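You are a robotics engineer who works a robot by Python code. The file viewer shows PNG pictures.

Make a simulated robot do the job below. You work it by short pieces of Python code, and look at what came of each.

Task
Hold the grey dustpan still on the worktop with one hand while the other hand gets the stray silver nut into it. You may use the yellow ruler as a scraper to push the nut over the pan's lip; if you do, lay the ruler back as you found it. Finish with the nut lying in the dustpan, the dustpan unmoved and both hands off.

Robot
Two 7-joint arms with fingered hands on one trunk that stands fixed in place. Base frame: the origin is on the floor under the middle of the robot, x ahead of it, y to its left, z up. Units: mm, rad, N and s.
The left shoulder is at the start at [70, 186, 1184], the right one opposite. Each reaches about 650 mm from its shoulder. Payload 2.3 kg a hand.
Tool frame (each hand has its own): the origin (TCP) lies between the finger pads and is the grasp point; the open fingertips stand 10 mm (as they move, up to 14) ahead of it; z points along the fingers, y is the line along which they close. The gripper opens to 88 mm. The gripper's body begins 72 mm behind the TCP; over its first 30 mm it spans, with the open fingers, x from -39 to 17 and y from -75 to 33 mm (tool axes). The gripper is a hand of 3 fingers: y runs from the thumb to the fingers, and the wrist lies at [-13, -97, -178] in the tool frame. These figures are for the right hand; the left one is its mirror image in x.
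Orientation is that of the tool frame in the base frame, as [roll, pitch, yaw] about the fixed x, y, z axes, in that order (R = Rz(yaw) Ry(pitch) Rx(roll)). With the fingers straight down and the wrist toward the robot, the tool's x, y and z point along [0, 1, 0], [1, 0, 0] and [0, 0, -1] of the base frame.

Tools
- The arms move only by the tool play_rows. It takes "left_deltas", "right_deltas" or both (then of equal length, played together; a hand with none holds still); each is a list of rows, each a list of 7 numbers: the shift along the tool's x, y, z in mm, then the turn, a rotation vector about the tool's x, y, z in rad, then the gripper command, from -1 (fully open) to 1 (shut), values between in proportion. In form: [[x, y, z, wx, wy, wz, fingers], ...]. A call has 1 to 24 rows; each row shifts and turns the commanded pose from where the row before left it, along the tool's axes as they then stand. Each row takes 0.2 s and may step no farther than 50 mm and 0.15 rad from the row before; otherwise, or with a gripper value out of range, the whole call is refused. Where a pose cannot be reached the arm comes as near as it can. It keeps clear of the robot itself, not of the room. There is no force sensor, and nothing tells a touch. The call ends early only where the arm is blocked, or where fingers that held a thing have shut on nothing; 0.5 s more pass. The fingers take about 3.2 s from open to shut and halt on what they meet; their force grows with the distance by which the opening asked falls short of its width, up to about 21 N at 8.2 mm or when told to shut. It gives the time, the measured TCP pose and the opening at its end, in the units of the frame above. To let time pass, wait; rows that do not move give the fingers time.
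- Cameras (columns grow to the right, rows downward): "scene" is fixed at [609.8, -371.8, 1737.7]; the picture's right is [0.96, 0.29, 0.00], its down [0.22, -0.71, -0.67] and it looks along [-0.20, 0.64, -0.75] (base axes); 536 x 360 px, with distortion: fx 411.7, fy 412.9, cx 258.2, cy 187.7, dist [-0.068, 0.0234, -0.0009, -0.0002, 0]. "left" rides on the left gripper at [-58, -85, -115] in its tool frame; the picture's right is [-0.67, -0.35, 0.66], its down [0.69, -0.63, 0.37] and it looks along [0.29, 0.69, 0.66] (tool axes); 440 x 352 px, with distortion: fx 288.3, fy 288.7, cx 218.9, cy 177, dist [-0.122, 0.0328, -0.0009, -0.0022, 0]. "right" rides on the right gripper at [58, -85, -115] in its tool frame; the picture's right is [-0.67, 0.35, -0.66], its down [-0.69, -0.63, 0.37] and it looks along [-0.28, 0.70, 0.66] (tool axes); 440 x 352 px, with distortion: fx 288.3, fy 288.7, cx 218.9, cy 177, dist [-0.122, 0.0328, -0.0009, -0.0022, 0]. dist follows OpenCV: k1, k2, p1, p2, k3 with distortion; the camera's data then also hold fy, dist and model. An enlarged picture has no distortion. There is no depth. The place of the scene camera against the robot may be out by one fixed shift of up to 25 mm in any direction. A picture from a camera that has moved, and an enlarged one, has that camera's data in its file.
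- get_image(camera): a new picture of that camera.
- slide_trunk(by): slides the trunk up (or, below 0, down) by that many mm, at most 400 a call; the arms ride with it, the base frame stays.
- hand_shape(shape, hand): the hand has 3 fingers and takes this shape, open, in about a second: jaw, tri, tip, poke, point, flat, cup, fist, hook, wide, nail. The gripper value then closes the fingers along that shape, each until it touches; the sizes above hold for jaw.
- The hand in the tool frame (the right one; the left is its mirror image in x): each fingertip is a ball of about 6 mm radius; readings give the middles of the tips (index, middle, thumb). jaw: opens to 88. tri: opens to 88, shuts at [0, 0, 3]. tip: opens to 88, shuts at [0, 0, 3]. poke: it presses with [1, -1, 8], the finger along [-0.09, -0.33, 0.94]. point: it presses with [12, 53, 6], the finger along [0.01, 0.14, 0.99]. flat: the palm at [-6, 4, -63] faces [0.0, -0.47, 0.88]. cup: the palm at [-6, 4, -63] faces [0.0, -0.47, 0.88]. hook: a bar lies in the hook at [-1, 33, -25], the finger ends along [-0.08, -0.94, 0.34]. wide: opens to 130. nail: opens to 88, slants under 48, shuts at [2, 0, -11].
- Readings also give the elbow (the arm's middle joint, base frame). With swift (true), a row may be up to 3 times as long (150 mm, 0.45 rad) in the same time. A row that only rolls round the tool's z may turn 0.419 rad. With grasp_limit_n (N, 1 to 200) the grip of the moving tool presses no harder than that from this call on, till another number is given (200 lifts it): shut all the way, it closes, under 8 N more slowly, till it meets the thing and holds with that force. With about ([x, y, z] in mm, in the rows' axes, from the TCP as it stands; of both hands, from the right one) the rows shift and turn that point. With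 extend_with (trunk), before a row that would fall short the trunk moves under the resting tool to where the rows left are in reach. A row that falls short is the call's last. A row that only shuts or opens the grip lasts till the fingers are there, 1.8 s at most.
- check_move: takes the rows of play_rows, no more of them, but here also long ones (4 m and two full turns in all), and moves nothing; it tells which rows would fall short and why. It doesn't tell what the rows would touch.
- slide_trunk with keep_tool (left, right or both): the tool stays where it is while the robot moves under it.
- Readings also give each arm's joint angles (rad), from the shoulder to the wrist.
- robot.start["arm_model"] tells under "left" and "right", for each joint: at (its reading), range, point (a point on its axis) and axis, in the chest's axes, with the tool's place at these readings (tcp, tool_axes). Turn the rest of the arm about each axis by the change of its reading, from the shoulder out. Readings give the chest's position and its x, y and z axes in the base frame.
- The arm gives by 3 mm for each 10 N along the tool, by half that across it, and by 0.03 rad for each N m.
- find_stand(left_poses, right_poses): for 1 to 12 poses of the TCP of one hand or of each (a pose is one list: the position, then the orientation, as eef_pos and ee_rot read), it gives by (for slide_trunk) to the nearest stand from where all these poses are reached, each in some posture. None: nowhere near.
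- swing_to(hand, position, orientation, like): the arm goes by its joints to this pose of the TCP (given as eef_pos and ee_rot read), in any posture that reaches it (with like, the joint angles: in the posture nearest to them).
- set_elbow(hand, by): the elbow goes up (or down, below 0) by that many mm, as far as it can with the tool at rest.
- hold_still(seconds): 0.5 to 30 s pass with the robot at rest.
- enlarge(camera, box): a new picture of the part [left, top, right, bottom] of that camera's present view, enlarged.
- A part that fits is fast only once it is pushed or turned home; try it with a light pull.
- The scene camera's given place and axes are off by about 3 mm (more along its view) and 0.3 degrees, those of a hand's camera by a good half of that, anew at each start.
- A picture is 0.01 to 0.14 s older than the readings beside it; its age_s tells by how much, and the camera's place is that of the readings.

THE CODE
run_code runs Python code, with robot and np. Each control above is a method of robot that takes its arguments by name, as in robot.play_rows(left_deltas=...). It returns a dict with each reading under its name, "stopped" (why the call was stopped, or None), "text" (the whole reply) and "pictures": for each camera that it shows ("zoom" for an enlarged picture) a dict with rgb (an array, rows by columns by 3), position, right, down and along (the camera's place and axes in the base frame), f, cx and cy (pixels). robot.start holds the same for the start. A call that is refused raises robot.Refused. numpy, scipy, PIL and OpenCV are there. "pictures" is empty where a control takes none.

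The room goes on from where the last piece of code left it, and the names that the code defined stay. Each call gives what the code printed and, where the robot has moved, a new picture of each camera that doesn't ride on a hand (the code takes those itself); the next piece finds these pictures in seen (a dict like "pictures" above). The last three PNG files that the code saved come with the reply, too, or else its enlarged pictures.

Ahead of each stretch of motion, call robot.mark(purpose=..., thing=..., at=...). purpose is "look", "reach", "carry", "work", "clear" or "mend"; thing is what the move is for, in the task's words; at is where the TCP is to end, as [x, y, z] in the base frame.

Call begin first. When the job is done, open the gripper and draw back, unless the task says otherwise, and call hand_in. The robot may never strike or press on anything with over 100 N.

Request:
begin()

```text
The code runs in /workdir/runs/start0.
t: 0.0
left_eef_pos: [278.6, 355.3, 1190.6]
left_ee_rot: [3.141, 0.001, 1.57]
left_gripper_width: 87.7
left_shape: jaw
left_fingertips: [[-4.4, 49.0, 1.9], [8.5, 50.2, 3.8], [-0.5, -49.3, 0.4]]
left_joint angles: [2.737, -0.232, -1.452, 1.981, -2.04, 1.386, 1.466]
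left_elbow: [163.4, 157.4, 1393.4]
right_eef_pos: [278.7, 18.0, 1219.6]
right_ee_rot: [-3.14, 0.003, 1.572]
right_gripper_width: 87.7
right_shape: jaw
right_fingertips: [[4.4, 49.2, 2.3], [-9.1, 50.3, 3.0], [-0.9, -50.4, 0.6]]
right_joint angles: [2.581, 0.195, 1.669, 1.831, 1.958, 1.635, -1.475]
right_elbow: [190.1, -208.6, 1376.4]
trunk travel left (down, up): [-742.0, 98.0]
chest position: [4.7, 1.2, 1184.6]
chest axes: [[1.0, 0.0004, -0.0029], [-0.0004, 1.0, -0.0016], [0.0029, 0.0016, 1.0]]
at 0 s; pictures: scene
```

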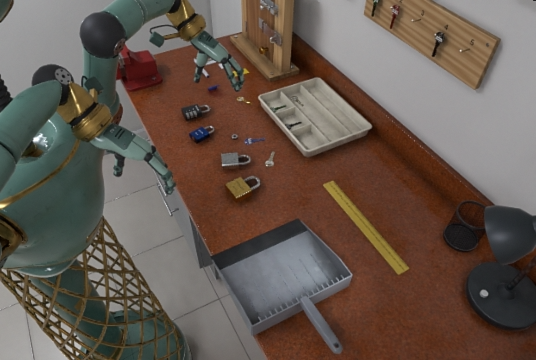

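```python
from PIL import Image
print(robot.start.keys())
for k,v in robot.start.items():
    if k not in('pictures',): print(k,v)
s=robot.start['pictures']['scene']
print({k:v for k,v in s.items() if k!='rgb'})
r=robot.enlarge(camera='scene',box=[0,0,536,360])
Image.fromarray(r['pictures']['zoom']['rgb']).save('a.png'); print(r['pictures']['zoom']['rgb'].shape)
r=robot.enlarge(camera='scene',box=[170,70,320,210])
Image.fromarray(r['pictures']['zoom']['rgb']).save('b.png')
r=robot.enlarge(camera='scene',box=[190,160,430,360])
Image.fromarray(r['pictures']['zoom']['rgb']).save('c.png')
print(r['text'])
```

```text
dict_keys(['stopped', 'text', 't', 'left_eef_pos', 'left_ee_rot', 'left_gripper_width', 'left_shape', 'left_fingertips', 'left_joint angles', 'left_elbow', 'right_eef_pos', 'right_ee_rot', 'right_gripper_width', 'right_shape', 'right_fingertips', 'right_joint angles', 'right_elbow', 'trunk travel left (down, up)', 'chest position', 'chest axes', 'pictures', 'arm_model'])
stopped None
text t: 0.0
left_eef_pos: [278.6, 355.3, 1190.6]
left_ee_rot: [3.141, 0.001, 1.57]
left_gripper_width: 87.7
left_shape: jaw
left_fingertips: [[-4.4, 49.0, 1.9], [8.5, 50.2, 3.8], [-0.5, -49.3, 0.4]]
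left_joint angles: [2.737, -0.232, -1.452, 1.981, -2.04, 1.386, 1.466]
left_elbow: [163.4, 157.4, 1393.4]
right_eef_pos: [278.7, 18.0, 1219.6]
right_ee_rot: [-3.14, 0.003, 1.572]
right_gripper_width: 87.7
right_shape: jaw
right_fingertips: [[4.4, 49.2, 2.3], [-9.1, 50.3, 3.0], [-0.9, -50.4, 0.6]]
right_joint angles: [2.581, 0.195, 1.669, 1.831, 1.958, 1.635, -1.475]
right_elbow: [190.1, -208.6, 1376.4]
trunk travel left (down, up): [-742.0, 98.0]
chest position: [4.7, 1.2, 1184.6]
chest axes: [[1.0, 0.0004, -0.0029], [-0.0004, 1.0, -0.0016], [0.0029, 0.0016, 1.0]]
t 0.0
left_eef_pos [278.6, 355.3, 1190.6]
left_ee_rot [3.141, 0.001, 1.57]
left_gripper_width 87.7
left_shape jaw
left_fingertips [[-4.4, 49.0, 1.9], [8.5, 50.2, 3.8], [-0.5, -49.3, 0.4]]
left_joint angles [2.737, -0.232, -1.452, 1.981, -2.04, 1.386, 1.466]
left_elbow [163.4, 157.4, 1393.4]
right_eef_pos [278.7, 18.0, 1219.6]
right_ee_rot [-3.14, 0.003, 1.572]
right_gripper_width 87.7
right_shape jaw
right_fingertips [[4.4, 49.2, 2.3], [-9.1, 50.3, 3.0], [-0.9, -50.4, 0.6]]
right_joint angles [2.581, 0.195, 1.669, 1.831, 1.958, 1.635, -1.475]
right_elbow [190.1, -208.6, 1376.4]
trunk travel left (down, up) [-742.0, 98.0]
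chest position [4.7, 1.2, 1184.6]
chest axes [[1.0, 0.0004, -0.0029], [-0.0004, 1.0, -0.0016], [0.0029, 0.0016, 1.0]]
arm_model {'left': {'at': [2.73615, -0.2323, -1.45264, 1.98182, -2.04099, 1.38614, 1.46573], 'range': [[-1.15192, 2.96706], [-0.40143, 2.56563], [-2.56563, 2.56563], [0.03491, 2.51327], [-2.86234, 2.86234], [-2.00713, 2.00713], [-3.00197, 3.00197]], 'point': [[66.5, 130.4, 0.1], [66.5, 184.1, 0.2], [92.7, 168.2, 61.6], [158.3, 153.4, 208.8], [170.1, 223.5, 215.3], [174.3, 364.0, 185.8], [207.6, 364.1, 142.0]], 'axis': [[0.0, -1.0, -0.0016], [-0.9201, -0.0006, 0.3917], [-0.3812, 0.2316, -0.895], [-0.9031, 0.114, 0.4141], [-0.0292, -0.9782, 0.2057], [-0.7912, -0.1032, -0.6028], [-0.6058, -0.0023, 0.7956]], 'slides': [False, False, False, False, False, False, False], 'tcp': [272.1, 351.8, 8.4], 'tool_axes': [[0.0, 1.0, 0.0029], [1.0, 0.0, 0.005], [0.005, 0.0029, -1.0]]}, 'right': {'at': [2.58117, 0.1946, 1.66871, 1.83015, 1.95843, 1.63537, -1.4755], 'range': [[-1.15192, 2.96706], [-0.40143, 2.56563], [-2.56563, 2.56563], [0.03491, 2.51327], [-2.86234, 2.86234], [-2.00713, 2.00713], [-3.00197, 3.00197]], 'point': [[66.5, -134.0, -0.3], [66.5, -187.8, -0.4], [102.2, -201.1, 56.7], [185.7, -209.8, 195.0], [189.6, -141.3, 214.6], [173.1, 1.4, 214.0], [206.5, 1.5, 170.2]], 'axis': [[0.0, -1.0, -0.0016], [0.8486, 0.0008, -0.5291], [0.5191, -0.1947, 0.8322], [-0.8545, -0.0967, 0.5104], [-0.1148, 0.9934, -0.0041], [-0.792, -0.0941, -0.6032], [0.6057, 0.0019, -0.7957]], 'slides': [False, False, False, False, False, False, False], 'tcp': [270.9, 14.5, 36.6], 'tool_axes': [[-0.0003, 1.0, 0.0021], [1.0, 0.0003, 0.0049], [0.0049, 0.0021, -1.0]]}}
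{'position': array([ 609.8, -371.8, 1737.7]), 'right': array([0.956 , 0.2934, 0.    ]), 'down': array([ 0.219 , -0.7135, -0.6656]), 'along': array([-0.1953,  0.6363, -0.7463]), 'f': 411.7, 'cx': 258.2, 'cy': 187.7, 'fy': 412.9, 'dist': array([-0.068 ,  0.0234, -0.0009, -0.0002,  0.    ]), 'model': 'radial', 'age_s': 0.13}
(357, 536, 3)
1.75 times; it has an f, cx and cy of its own
at 0 s; pictures: a.png, b.png, c.png
```

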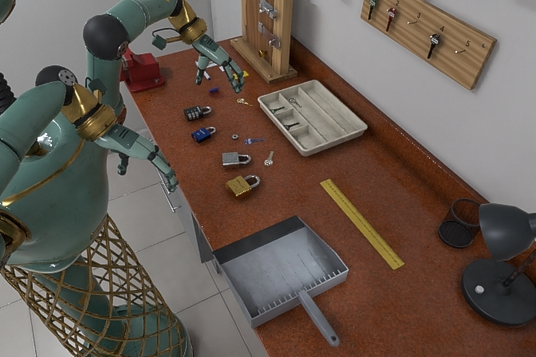

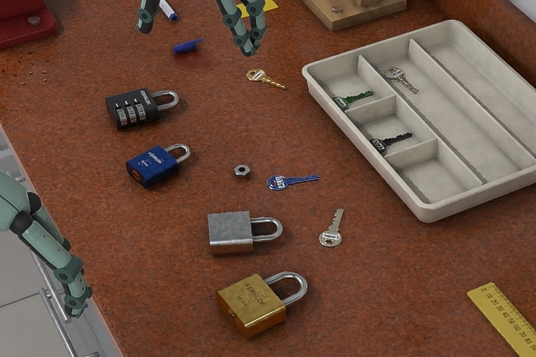

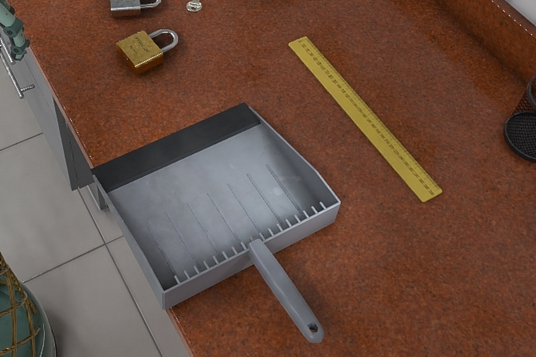

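```python
L0=robot.get_image(camera='left')['pictures']['left']
R0=robot.get_image(camera='right')['pictures']['right']
S0=robot.get_image(camera='scene')['pictures']['scene']
for p,n in((L0,'a'),(R0,'b')):
    print({k:v for k,v in p.items() if k!='rgb'})
    Image.fromarray(p['rgb']).resize((880,704),Image.LANCZOS).save(n+'.png')
r=robot.enlarge(camera='scene',box=[205,115,265,155])
Z=r['pictures']['zoom'];print({k:v for k,v in Z.items() if k!='rgb'})
Image.fromarray(Z['rgb']).save('c.png')
```

```text
{'position': array([ 193.9,  299.5, 1305.2]), 'right': array([-0.3501, -0.6693, -0.6553]), 'down': array([-0.6303,  0.6858, -0.3638]), 'along': array([ 0.6929,  0.2858, -0.662 ]), 'f': 288.3, 'cx': 218.9, 'cy': 177.0, 'fy': 288.7, 'dist': array([-0.122 ,  0.0328, -0.0009, -0.0022,  0.    ]), 'model': 'radial', 'age_s': 0.13}
{'position': array([ 193.6,   75.4, 1334.6]), 'right': array([ 0.3488, -0.6696,  0.6557]), 'down': array([-0.6301, -0.6855, -0.3649]), 'along': array([ 0.6938, -0.2858, -0.661 ]), 'f': 288.3, 'cx': 218.9, 'cy': 177.0, 'fy': 288.7, 'dist': array([-0.122 ,  0.0328, -0.0009, -0.0022,  0.    ]), 'model': 'radial', 'age_s': 0.14}
{'position': array([ 609.8, -371.8, 1737.7]), 'right': array([0.956 , 0.2934, 0.    ]), 'down': array([ 0.219 , -0.7135, -0.6656]), 'along': array([-0.1953,  0.6363, -0.7463]), 'f': 3665.1, 'cx': 475.0, 'cy': 647.2, 'age_s': 0.13}
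at 0 s; pictures: a.png, b.png, c.png
```

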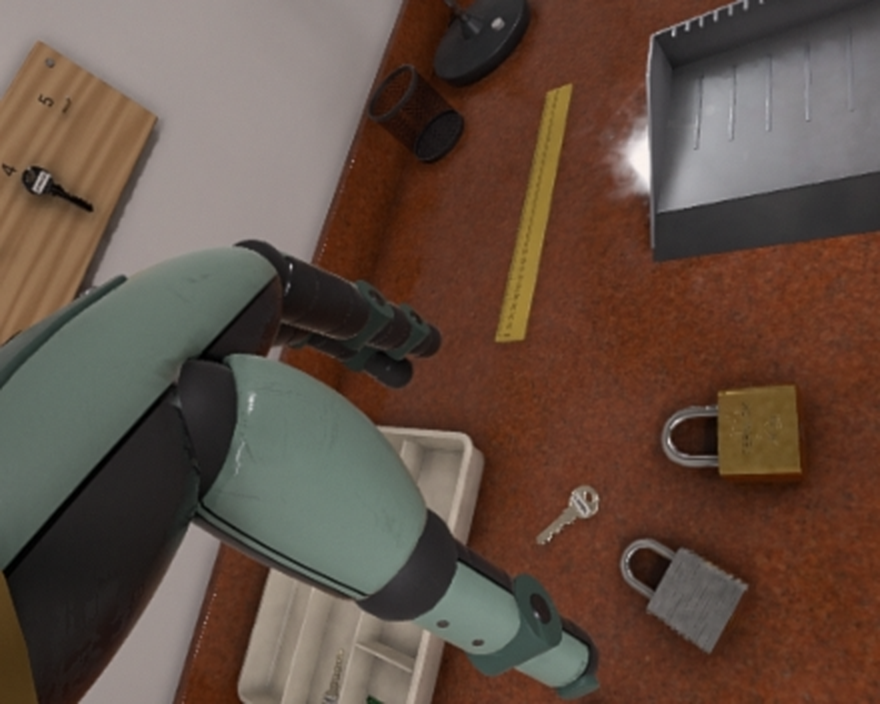

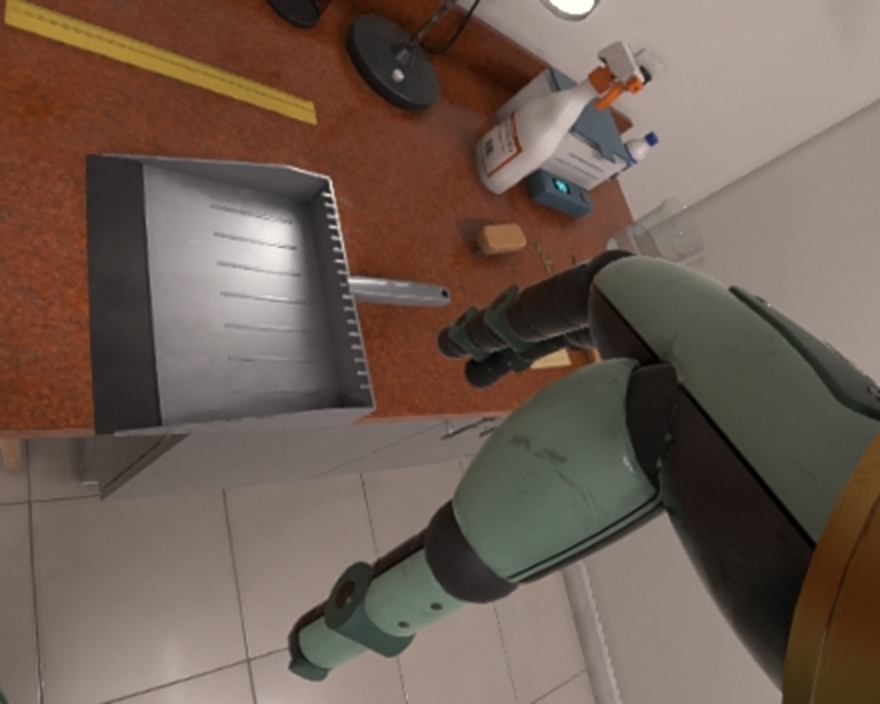

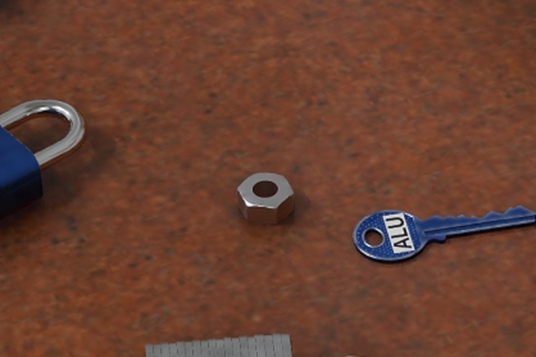

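```python
import cv2
from scipy.spatial.transform import Rotation as Rot
def ray(p,u,v):
    if 'dist' in p:
        K=np.array([[p['f'],0,p['cx']],[0,p.get('fy',p['f']),p['cy']],[0,0,1.]])
        x,y=cv2.undistortPoints(np.array([[[u,v]]],float),K,np.array(p['dist'],float))[0,0]
    else:
        x=(u-p['cx'])/p['f'];y=(v-p['cy'])/p.get('fy',p['f'])
    d=np.array(p['along'])+x*np.array(p['right'])+y*np.array(p['down'])
    return np.array(p['position'],float),d/np.linalg.norm(d)
def proj(p,X):
    d=np.array(X,float)-p['position']
    c=np.array([d@p['right'],d@p['down'],d@p['along']])
    K=np.array([[p['f'],0,p['cx']],[0,p.get('fy',p['f']),p['cy']],[0,0,1.]])
    return cv2.projectPoints(c[None],np.zeros(3),np.zeros(3),K,np.array(p.get('dist',np.zeros(5)),float))[0][0,0]
def tri(rs):
    A=np.zeros((3,3));b=np.zeros(3)
    for o,d in rs:
        M=np.eye(3)-np.outer(d,d);A+=M;b+=M@o
    X=np.linalg.solve(A,b)
    return X,[round(float(np.linalg.norm(np.cross(X-o,d))),1) for o,d in rs]
def onz(r,z):
    o,d=r;return o+d*(z-o[2])/d[2]
def zoom(cam,box,name=None):
    p=robot.enlarge(camera=cam,box=box)['pictures']['zoom']
    if name: Image.fromarray(p['rgb']).resize((p['rgb'].shape[1]*2,p['rgb'].shape[0]*2),Image.BICUBIC).save(name)
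    return p
def r2(p,u,v): return ray(p,(u+.5)/2-.5,(v+.5)/2-.5)
ZL=zoom('left',[235,30,435,190],'a.png')
ZR=zoom('right',[0,0,240,230],'b.png')
ZS=zoom('scene',[200,170,420,360],'c.png')
print(ZL['rgb'].shape,ZR['rgb'].shape,ZS['rgb'].shape)
```

```text
(351, 440, 3) (351, 440, 3) (357, 536, 3)
at 0 s; pictures: a.png, b.png, c.png
```

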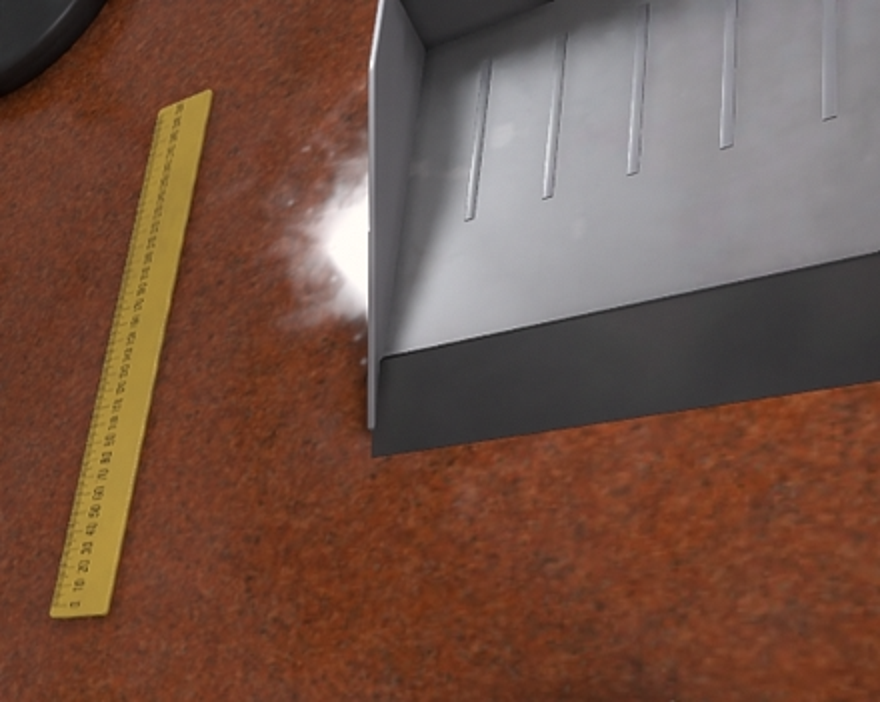

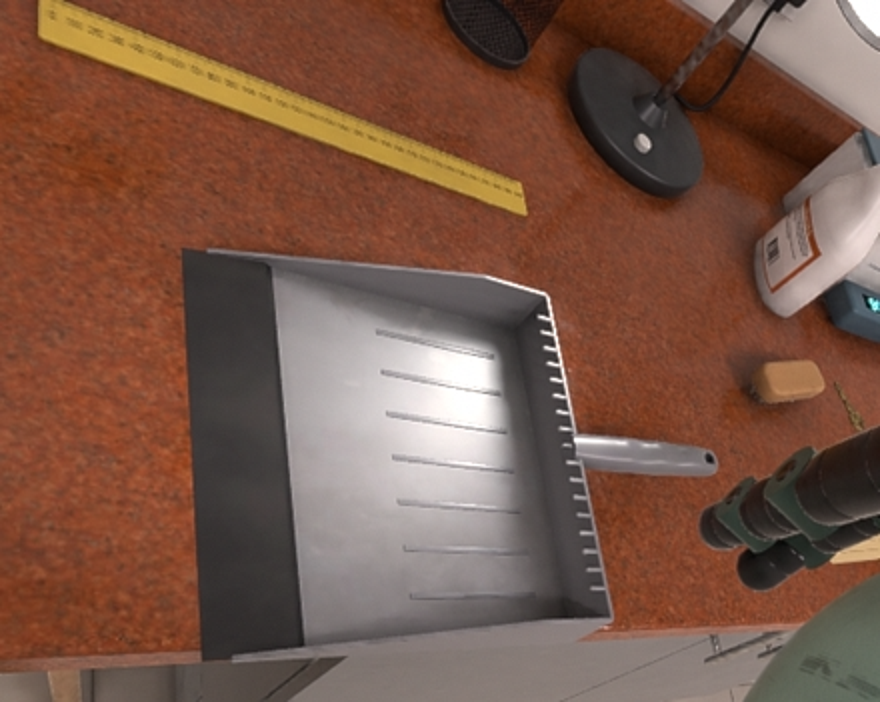

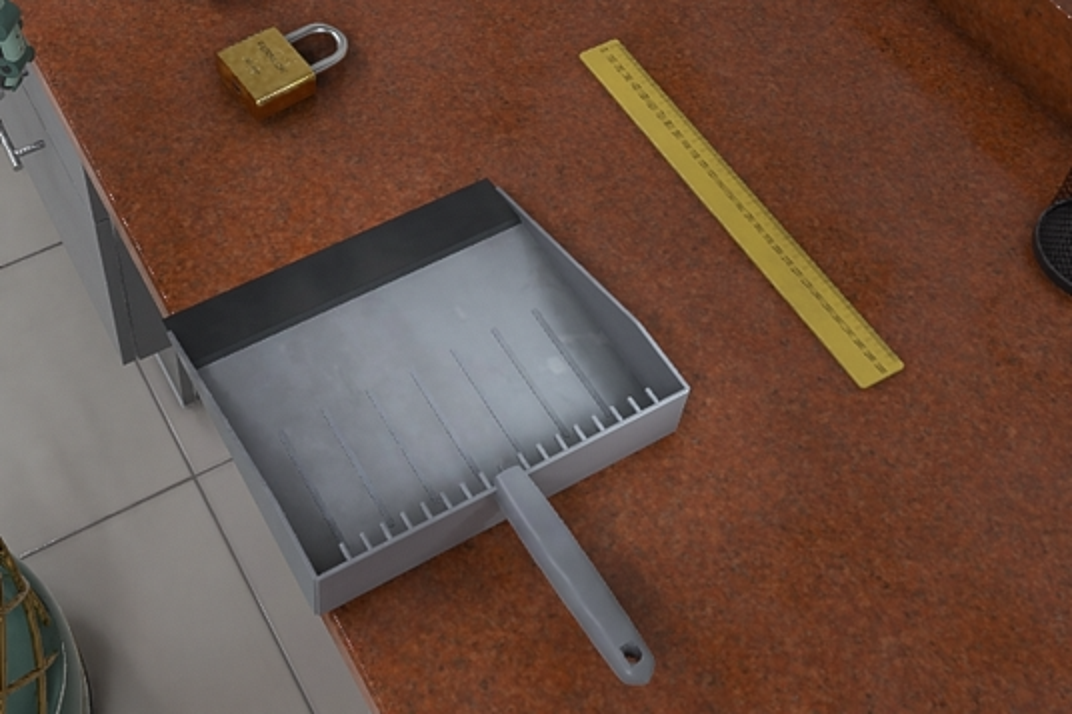

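```python
pts={'lipfar':((372,457),(182,249),(486,179)),
'rul0near':((108,615),(39,37),(580,55)),
'rul300near':((212,89),(527,215),(863,389)),
'rul300far':((159,109),(521,182),(904,367)),
'rib7start':((470,219),(377,332),(536,311)),
'rib6start':((547,197),(382,372),(494,329)),
'lipbackfar':((381,358),(270,266),(522,222)),
}
sh=[]
for k,(a,b,c) in pts.items():
    ra,rb,rc=r2(ZL,*a),r2(ZR,*b),r2(ZS,*c)
    X,e=tri([ra,rb]);X3,e3=tri([ra,rb,rc])
    o,d=rc;v=(X-o)-d*((X-o)@d)
    print(k,X.round(1),e,X3.round(1),e3,v.round(1))
```

```text
lipfar [518.4 260.  889.9] [2.0, 2.0] [515.  262.4 899.2] [5.2, 5.2, 8.8] [  0.3 -12.3  -9.5]
rul0near [559.6 393.5 888.9] [2.2, 2.2] [555.6 394.1 898.4] [5.8, 5.2, 9.6] [  1.6 -11.8 -11. ]
rul300near [776.1 167.1 897.4] [1.8, 1.8] [775.  170.3 901.8] [5.5, 3.7, 8.6] [ -2.7 -10.6  -7.5]
rul300far [800.1 190.7 898.4] [1.5, 1.5] [798.6 193.6 902.8] [4.9, 3.5, 7.9] [-1.9 -9.8 -7.2]
rib7start [570.6 161.1 896.7] [2.0, 2.0] [569.3 165.  903. ] [6.0, 4.7, 9.7] [ -3.4 -12.8  -8.2]
rib6start [548.6 139.7 897.3] [2.1, 2.1] [546.8 143.9 904.3] [5.7, 4.8, 9.2] [ -2.8 -12.9  -7.9]
lipbackfar [549.3 227.2 896.3] [1.9, 1.9] [546.6 230.2 904.2] [5.4, 4.9, 9.1] [ -1.  -12.3  -9. ]
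at 0 s; pictures: none, as the robot has not moved
```

```python
st=robot.start
def Rm(rpy): return Rot.from_euler('xyz',rpy).as_matrix()
def tips(s,h): return np.array(s[h+'_eef_pos'])+(Rm(s[h+'_ee_rot'])@np.array(s[h+'_fingertips']).T).T
from PIL import ImageDraw
def show(p,name,P=(),rad=6,k=2):
    im=Image.fromarray(p['rgb']).resize((p['rgb'].shape[1]*k,p['rgb'].shape[0]*k),Image.BICUBIC);d=ImageDraw.Draw(im)
    for X in P:
        u,v=(proj(p,X)+.5)*k-.5;r=rad*p['f']/((np.array(X)-p['position'])@p['along'])*k
        d.ellipse([u-r,v-r,u+r,v+r],outline=(255,0,0));d.point([u,v],fill=(255,255,0))
        print(name,np.round(X,1),round(u,1),round(v,1),round(r,1))
    im.save(name)
A=zoom('scene',[100,140,190,200]);show(A,'a.png',tips(st,'right'))
B=zoom('scene',[175,45,265,105]);show(B,'b.png',tips(st,'left'))
C=zoom('left',[120,140,340,352]);show(C,'c.png',tips(st,'left'))
```

```text
a.png [ 327.9   22.5 1217.2] 804.2 589.6 41.7
a.png [ 329.     9.  1216.5] 770.8 662.4 42.2
a.png [ 228.3   17.  1219.1] 167.2 458.4 40.8
b.png [ 327.6  350.9 1188.7] 686.9 576.8 31.3
b.png [ 328.8  363.8 1186.8] 715.5 548.4 31.0
b.png [ 229.3  354.8 1190.2] 219.9 471.8 30.6
c.png [ 327.6  350.9 1188.7] 376.4 85.8 29.2
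c.png [ 328.8  363.8 1186.8] 340.3 128.2 28.3
c.png [ 229.3  354.8 1190.2] 600.0 561.1 46.2
at 0 s; pictures: a.png, b.png, c.png
```

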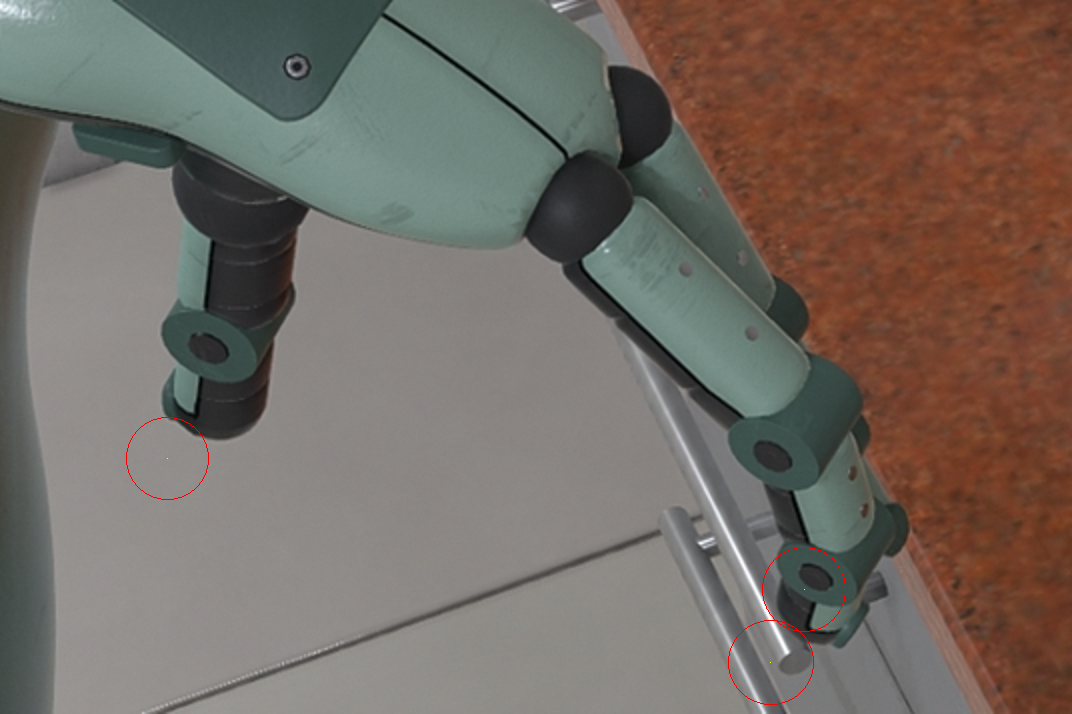

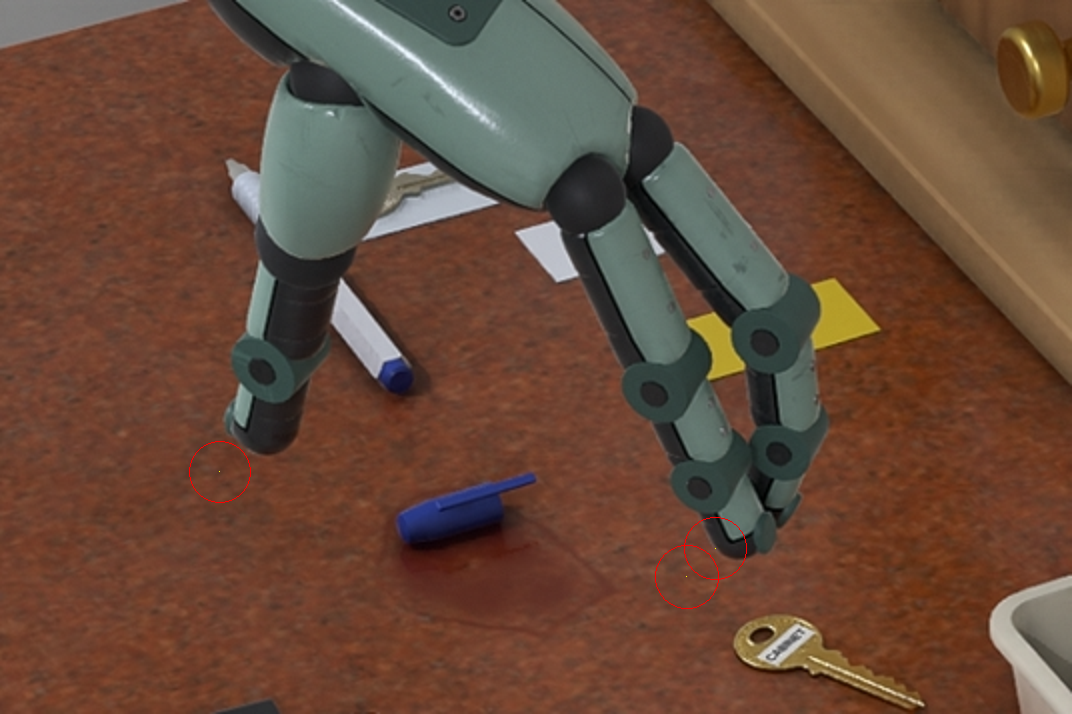

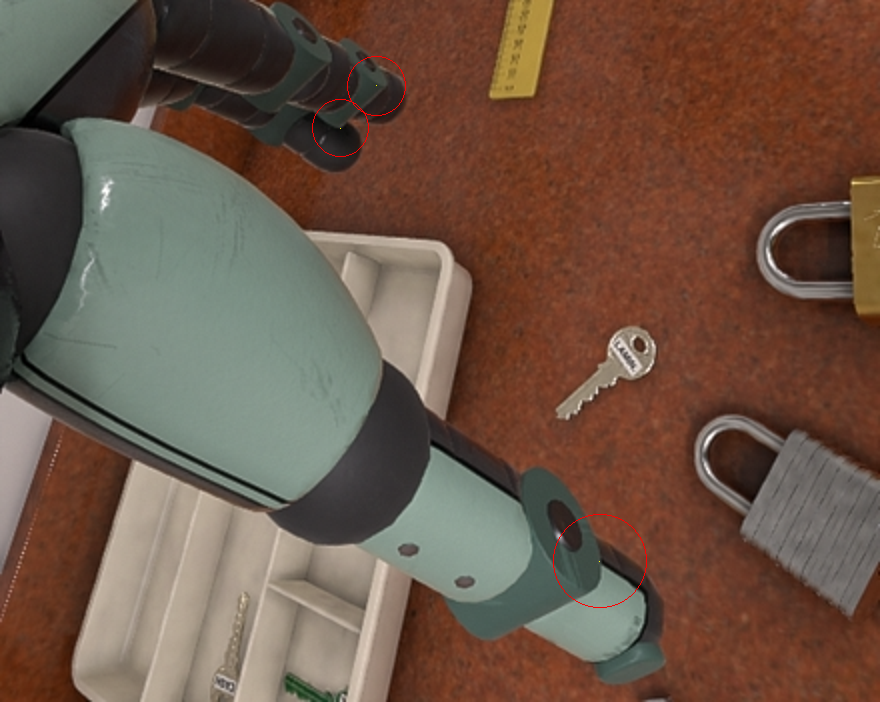

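```python
HR=zoom('right',[150,80,300,220],'a.png'); show(HR,'a.png',tips(st,'right'))
HS=zoom('scene',[240,255,370,360],'b.png')
TR=zoom('right',[110,250,230,352]); show(TR,'c.png',tips(st,'right'))
```

```text
a.png [ 327.9   22.5 1217.2] 448.6 445.7 45.7
a.png [ 329.     9.  1216.5] 514.2 512.0 44.5
a.png [ 228.3   17.  1219.1] 111.2 1216.3 72.5
c.png [ 327.9   22.5 1217.2] 814.8 -512.0 58.1
c.png [ 329.     9.  1216.5] 898.3 -427.7 56.6
c.png [ 228.3   17.  1219.1] 385.7 468.0 92.2
at 0 s; pictures: a.png, b.png, c.png
```

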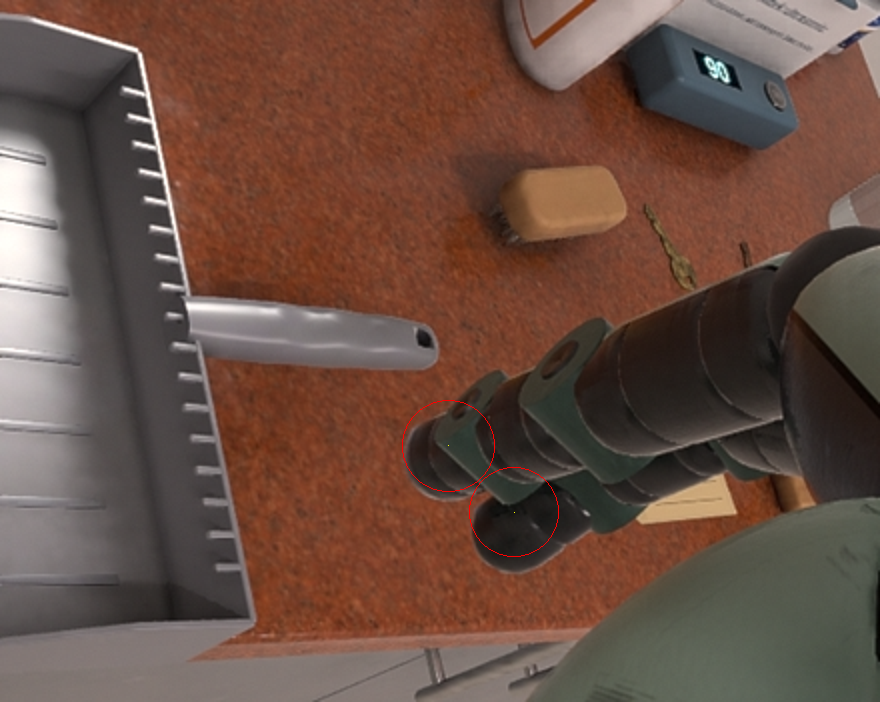

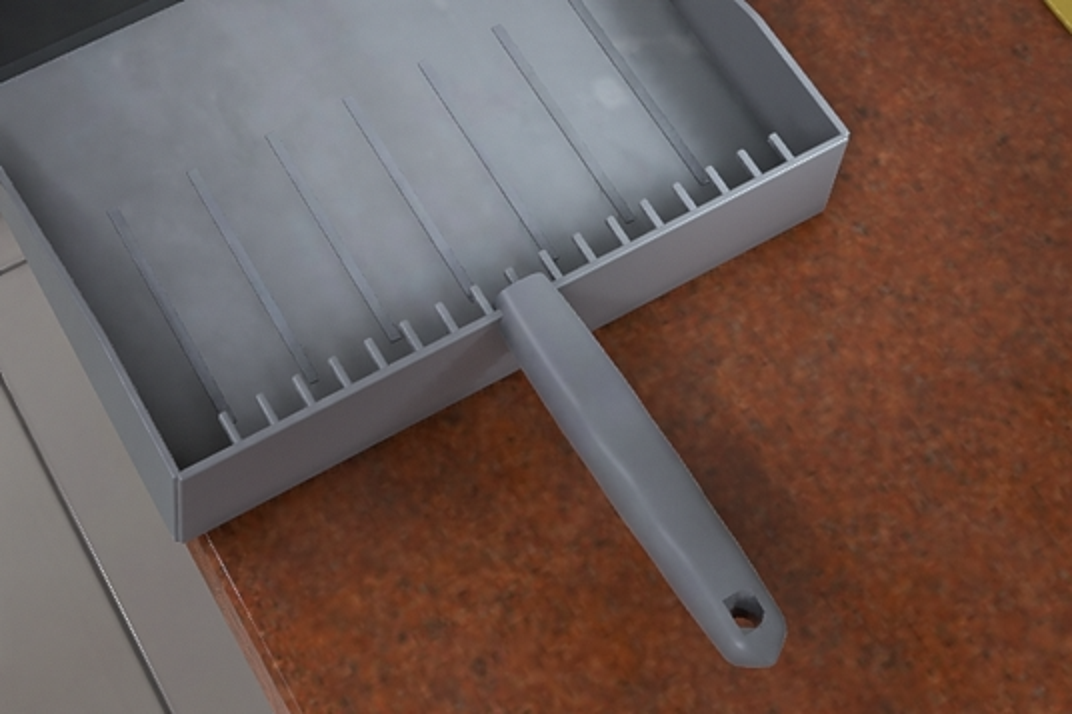

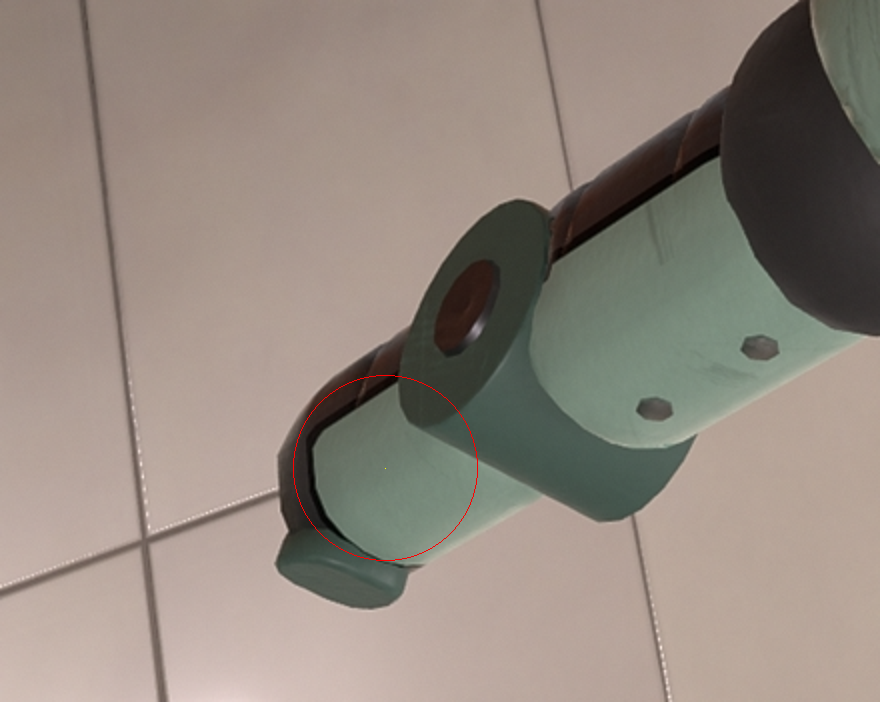

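```python
KL=zoom('left',[250,180,420,352],'a.png')
KS=zoom('scene',[200,125,310,205],'b.png')
PL=zoom('left',[300,0,440,110],'c.png')
```

```text
at 0 s; pictures: a.png, b.png, c.png
```

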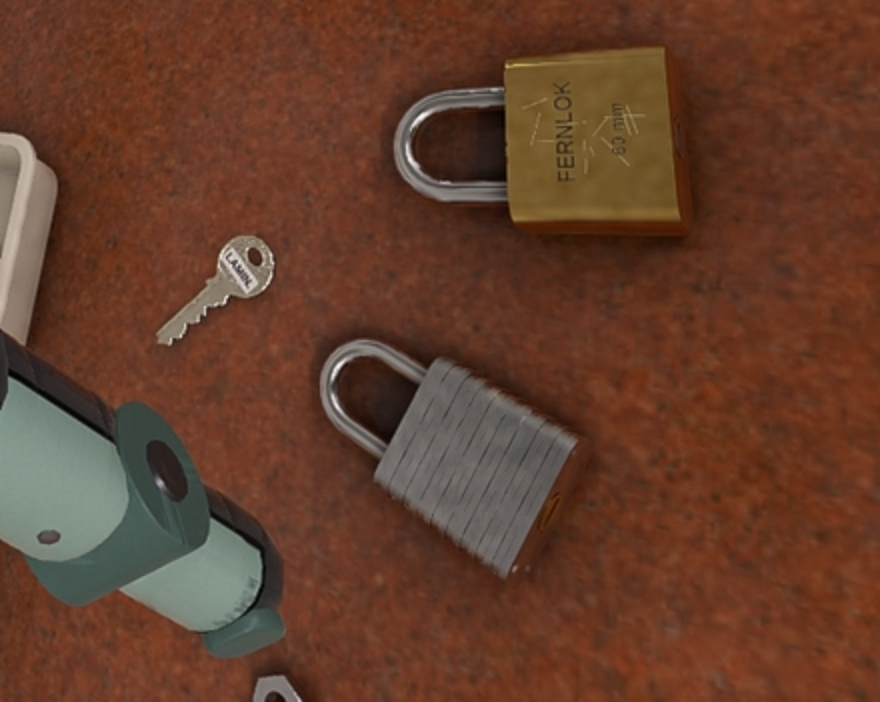

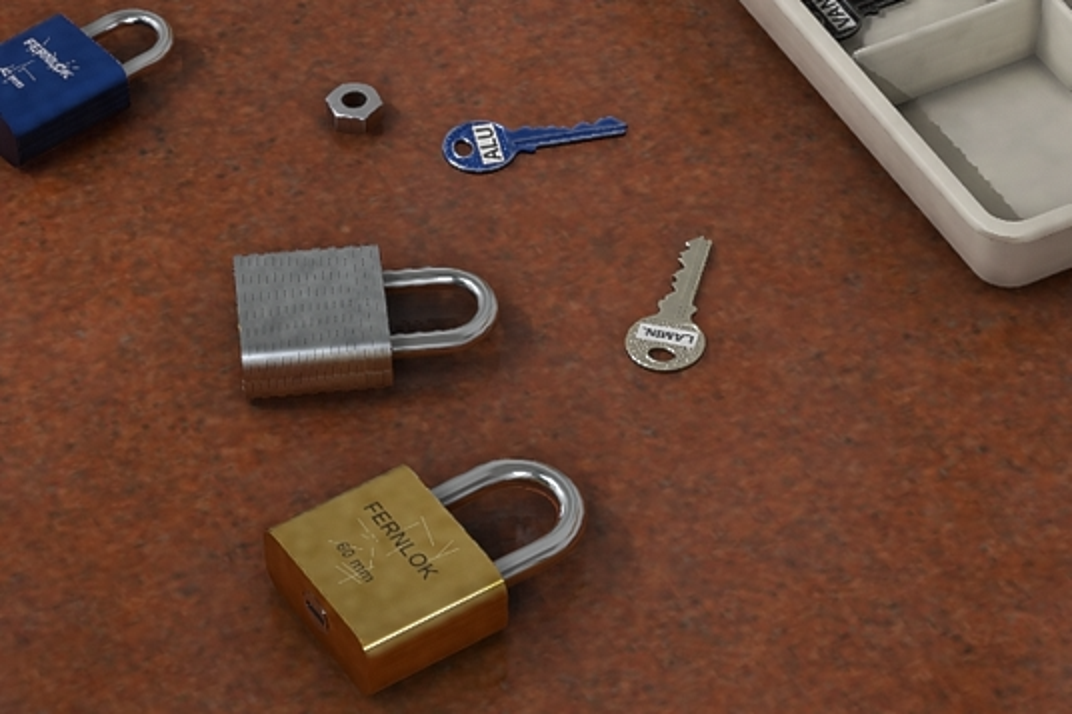

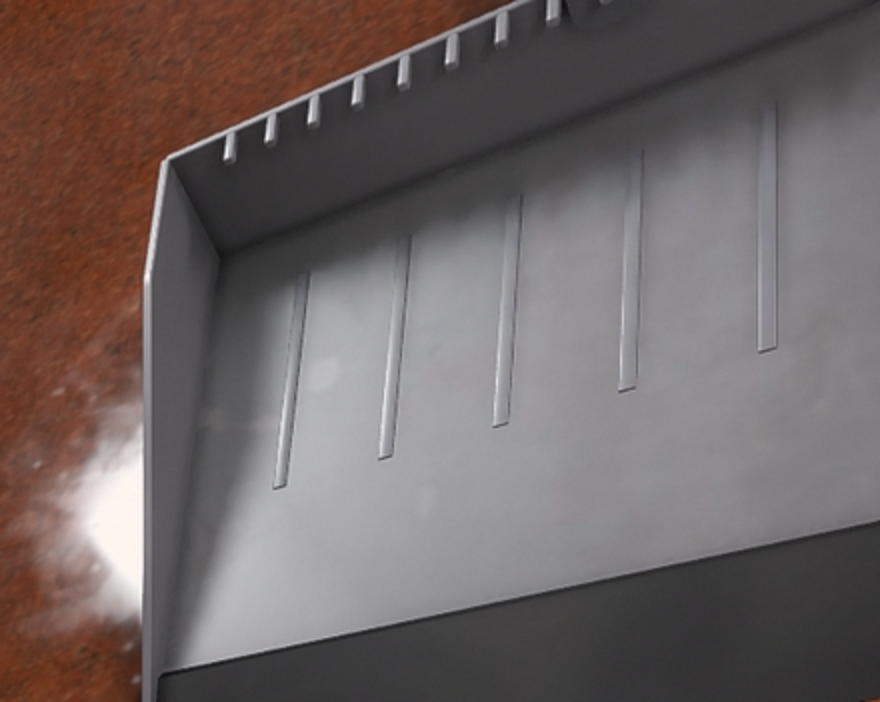

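```python
from scipy.optimize import least_squares
obs=[] # name,cam,pic,u,v (2x px),sigma px
def add(n,cam,p,u,v,s=2): obs.append((n,cam,p,u,v,s))
for k,(a,b,c) in pts.items():
    add(k,'left',ZL,*a);add(k,'right',ZR,*b,1.5);add(k,'scene',ZS,*c)
add('lipnear','right',ZR,202,660);add('lipnear','scene',ZS,165,319)
add('backfar','right',HR,138,49,3);add('backfar','scene',HS,849,133,3);add('backfar','left',PL,163,157,3)
add('backnear','right',HR,255,623,3);add('backnear','scene',HS,176,479,3)
add('backnearbot','right',HR,189,661,4);add('backnearbot','scene',HS,180,543,4)
add('hole','right',HR,424,337,3);add('hole','scene',HS,745,610,3)
add('rib5start','left',PL,501,426);add('rib5start','right',ZR,387,414);add('rib5start','scene',HS,423,62,3)
add('rib4start','left',PL,627,390);add('rib4start','right',ZR,392,457);add('rib4start','scene',HS,348,98,3)
add('rib3start','left',PL,767,350);add('rib3start','right',ZR,398,502);add('rib3start','scene',HS,271,134,3)
add('rib1start','right',ZR,410,596);add('rib1start','scene',HS,113,210,3)
add('keyhole','left',KL,254,256);add('keyhole','scene',KS,661,355)
add('keytip','left',KL,159,342,3);add('keytip','scene',KS,705,237,3)
add('nut','left',KL,277,701,3);add('nut','scene',KS,354,99)
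add('N','left',KL,565,135,3);add('N','scene',KS,398,537,3)
known={}
tl,tr=tips(st,'left'),tips(st,'right')
for i,n in enumerate(['i','m','t']): known['L'+n]=tl[i];known['R'+n]=tr[i]
add('Rt','scene',A,222,397,7);add('Rm','scene',A,819,603,7)
add('Lt','scene',B,266,422,5);add('Li','scene',B,738,527,5)
add('Li','left',C,376,96,5);add('Lm','left',C,333,143,4);add('Lt','left',C,612,610,10)
add('Ri','right',HR,449,456,6);add('Rm','right',HR,517,529,5);add('Rt','right',TR,382,465,15)
plane={'lipfar':(0.5,.7),'lipnear':(0.5,.7),'rul0near':(1.5,1),'rul300near':(1.5,1),'rul300far':(1.5,1),'keyhole':(2,.7),'keytip':(2,.7),'backnearbot':(0.5,1)}
def corr(p,c):
    q=dict(p);M=np.array([p['right'],p['down'],p['along']]).T
    q['position']=p['position']+M@c[:3]
    M2=M@Rot.from_rotvec(c[3:]).as_matrix()
    q['right'],q['down'],q['along']=M2.T
    return q
cams=['scene','left','right']
def BA(verbose=True):
    names=sorted({o[0] for o in obs})
    X0=[]
    for n in names:
        rs=[r2(o[2],o[3],o[4]) for o in obs if o[0]==n]
        X0.append(known[n] if n in known else tri(rs)[0])
    def res(x):
        C_={c:x[6*i:6*i+6] for i,c in enumerate(cams)};z=x[18];P=dict(zip(names,x[19:].reshape(-1,3)))
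        r=[]
        for n,c,p,u,v,s in obs:
            r+=list((((proj(corr(p,C_[c]),P[n])+.5)*2-.5)-[u,v])/s)
        r+=list(C_['scene'][:3]/14)+list(C_['scene'][3:]/0.005)
        for c in('left','right'): r+=list(C_[c][:3]/[2,2,3])+list(C_[c][3:]/0.004)
        for n in known:
            if n in P: r+=list((P[n]-known[n])/1.0)
        for n,(h,s) in plane.items(): r.append((P[n][2]-z-h)/s)
        return np.array(r)
    x0=np.r_[np.zeros(18),895,np.ravel(X0)]
    S=least_squares(res,x0,x_scale='jac',loss='soft_l1',f_scale=2)
    cov=np.linalg.inv(S.jac.T@S.jac);sd=np.sqrt(np.diag(cov))
    x=S.x;C_={c:x[6*i:6*i+6] for i,c in enumerate(cams)};P=dict(zip(names,x[19:].reshape(-1,3)))
    if verbose:
        print('cost',S.cost,len(S.fun),len(x),'z',x[18],sd[18])
        for c in cams: print(c,C_[c][:3].round(1),np.degrees(C_[c][3:]).round(2))
        for i,n in enumerate(names): print(n,P[n].round(1),sd[19+3*i:22+3*i].round(1))
        for i,o in enumerate(obs):
            if np.abs(S.fun[2*i:2*i+2]).max()>1.5: print('res',o[0],o[1],S.fun[2*i:2*i+2].round(1))
    return C_,x[18],P
CC,ZT,P=BA()
```

```text
cost 8.771484674988319 166 97 z 899.6816339477972 2.296376376492289
scene [-7.3  7.7  2.1] [-0.07 -0.09 -0.13]
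left [ 0.2 -2.9  4.3] [-0.01 -0.01 -0.16]
right [ 0.4 -1.5 -2. ] [-0.09 -0.23 -0.03]
Li [ 328.   350.7 1188.8] [0.8 0.8 0.8]
Lm [ 328.9  364.2 1187.2] [0.9 0.8 0.9]
Lt [ 228.9  354.9 1190. ] [0.8 0.8 0.8]
N [342.7 300.2 926.1] [1.2 1.4 2.3]
Ri [ 327.8   22.5 1217.1] [0.9 0.8 0.9]
Rm [ 328.3    8.4 1216.4] [0.8 0.8 0.8]
Rt [ 228.3   17.3 1218.8] [0.8 0.8 0.8]
backfar [665.7 108.6 947.6] [2.4 1.4 2.2]
backnear [493.7 -64.1 946.4] [1.8 1.6 2.3]
backnearbot [494.5 -65.1 900.4] [1.9 1.7 2.4]
hole [659.8 -57.5 958.1] [2.5 1.7 2.5]
keyhole [389.4 419.3 901.8] [1.4 1.7 2.3]
keytip [387.5 475.5 901.6] [1.5 2.2 2.4]
lipbackfar [544.  227.8 904. ] [2.  1.3 2.4]
lipfar [512.1 259.5 900. ] [1.8 1.3 2.3]
lipnear [342.2  89.  900.1] [1.3 1.2 2.3]
nut [259.2 496.4 910.5] [1.3 2.7 3.3]
rib1start [439.   35.4 902. ] [1.6 1.4 2.7]
rib3start [481.4  78.  902.6] [1.7 1.2 2.3]
rib4start [502.7  99.4 902.4] [1.7 1.2 2.3]
rib5start [523.7 120.6 902.4] [1.8 1.2 2.3]
rib6start [545.2 141.8 903.1] [2.  1.2 2.4]
rib7start [567.1 162.9 902.3] [2.1 1.2 2.4]
rul0near [550.7 389.1 901. ] [2.  1.9 2.4]
rul300far [794.9 192.  901.7] [3.2 1.7 2.5]
rul300near [771.3 168.7 901.3] [3.1 1.6 2.4]
at 0 s; pictures: none, as the robot has not moved
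```

```python
def ortho(p,c,z,half,res,name=None):
    # image up = +x, right = -y
    n=int(2*half/res);g=(np.arange(n)+.5)*res-half
    X=c[0]-g[:,None]+0*g[None];Y=c[1]-g[None]+0*g[:,None]
    D=np.stack([X,Y,np.full_like(X,z)],-1)-p['position']
    x=D@p['right']/(D@p['along']);y=D@p['down']/(D@p['along'])
    if 'dist' in p:
        k1,k2,p1,p2,k3=p['dist'];rr=x*x+y*y;f=1+k1*rr+k2*rr*rr
        x,y=x*f+2*p1*x*y+p2*(rr+2*x*x),y*f+p1*(rr+2*y*y)+2*p2*x*y
    im=cv2.remap(p['rgb'],(x*p['f']+p['cx']).astype('f4'),(y*p.get('fy',p['f'])+p['cy']).astype('f4'),cv2.INTER_CUBIC)
    if name: Image.fromarray(im).save(name)
    return im
NS=zoom('scene',[220,126,250,146],'a.png')
ortho(corr(zoom('scene',[170,80,320,205]),CC['scene']),[259,496],900,200,0.5,'b.png')
ortho(corr(NS,CC['scene']),P['nut'],P['nut'][2],20,0.05,'c.png');
```

```text
at 0 s; pictures: a.png, b.png, c.png
```

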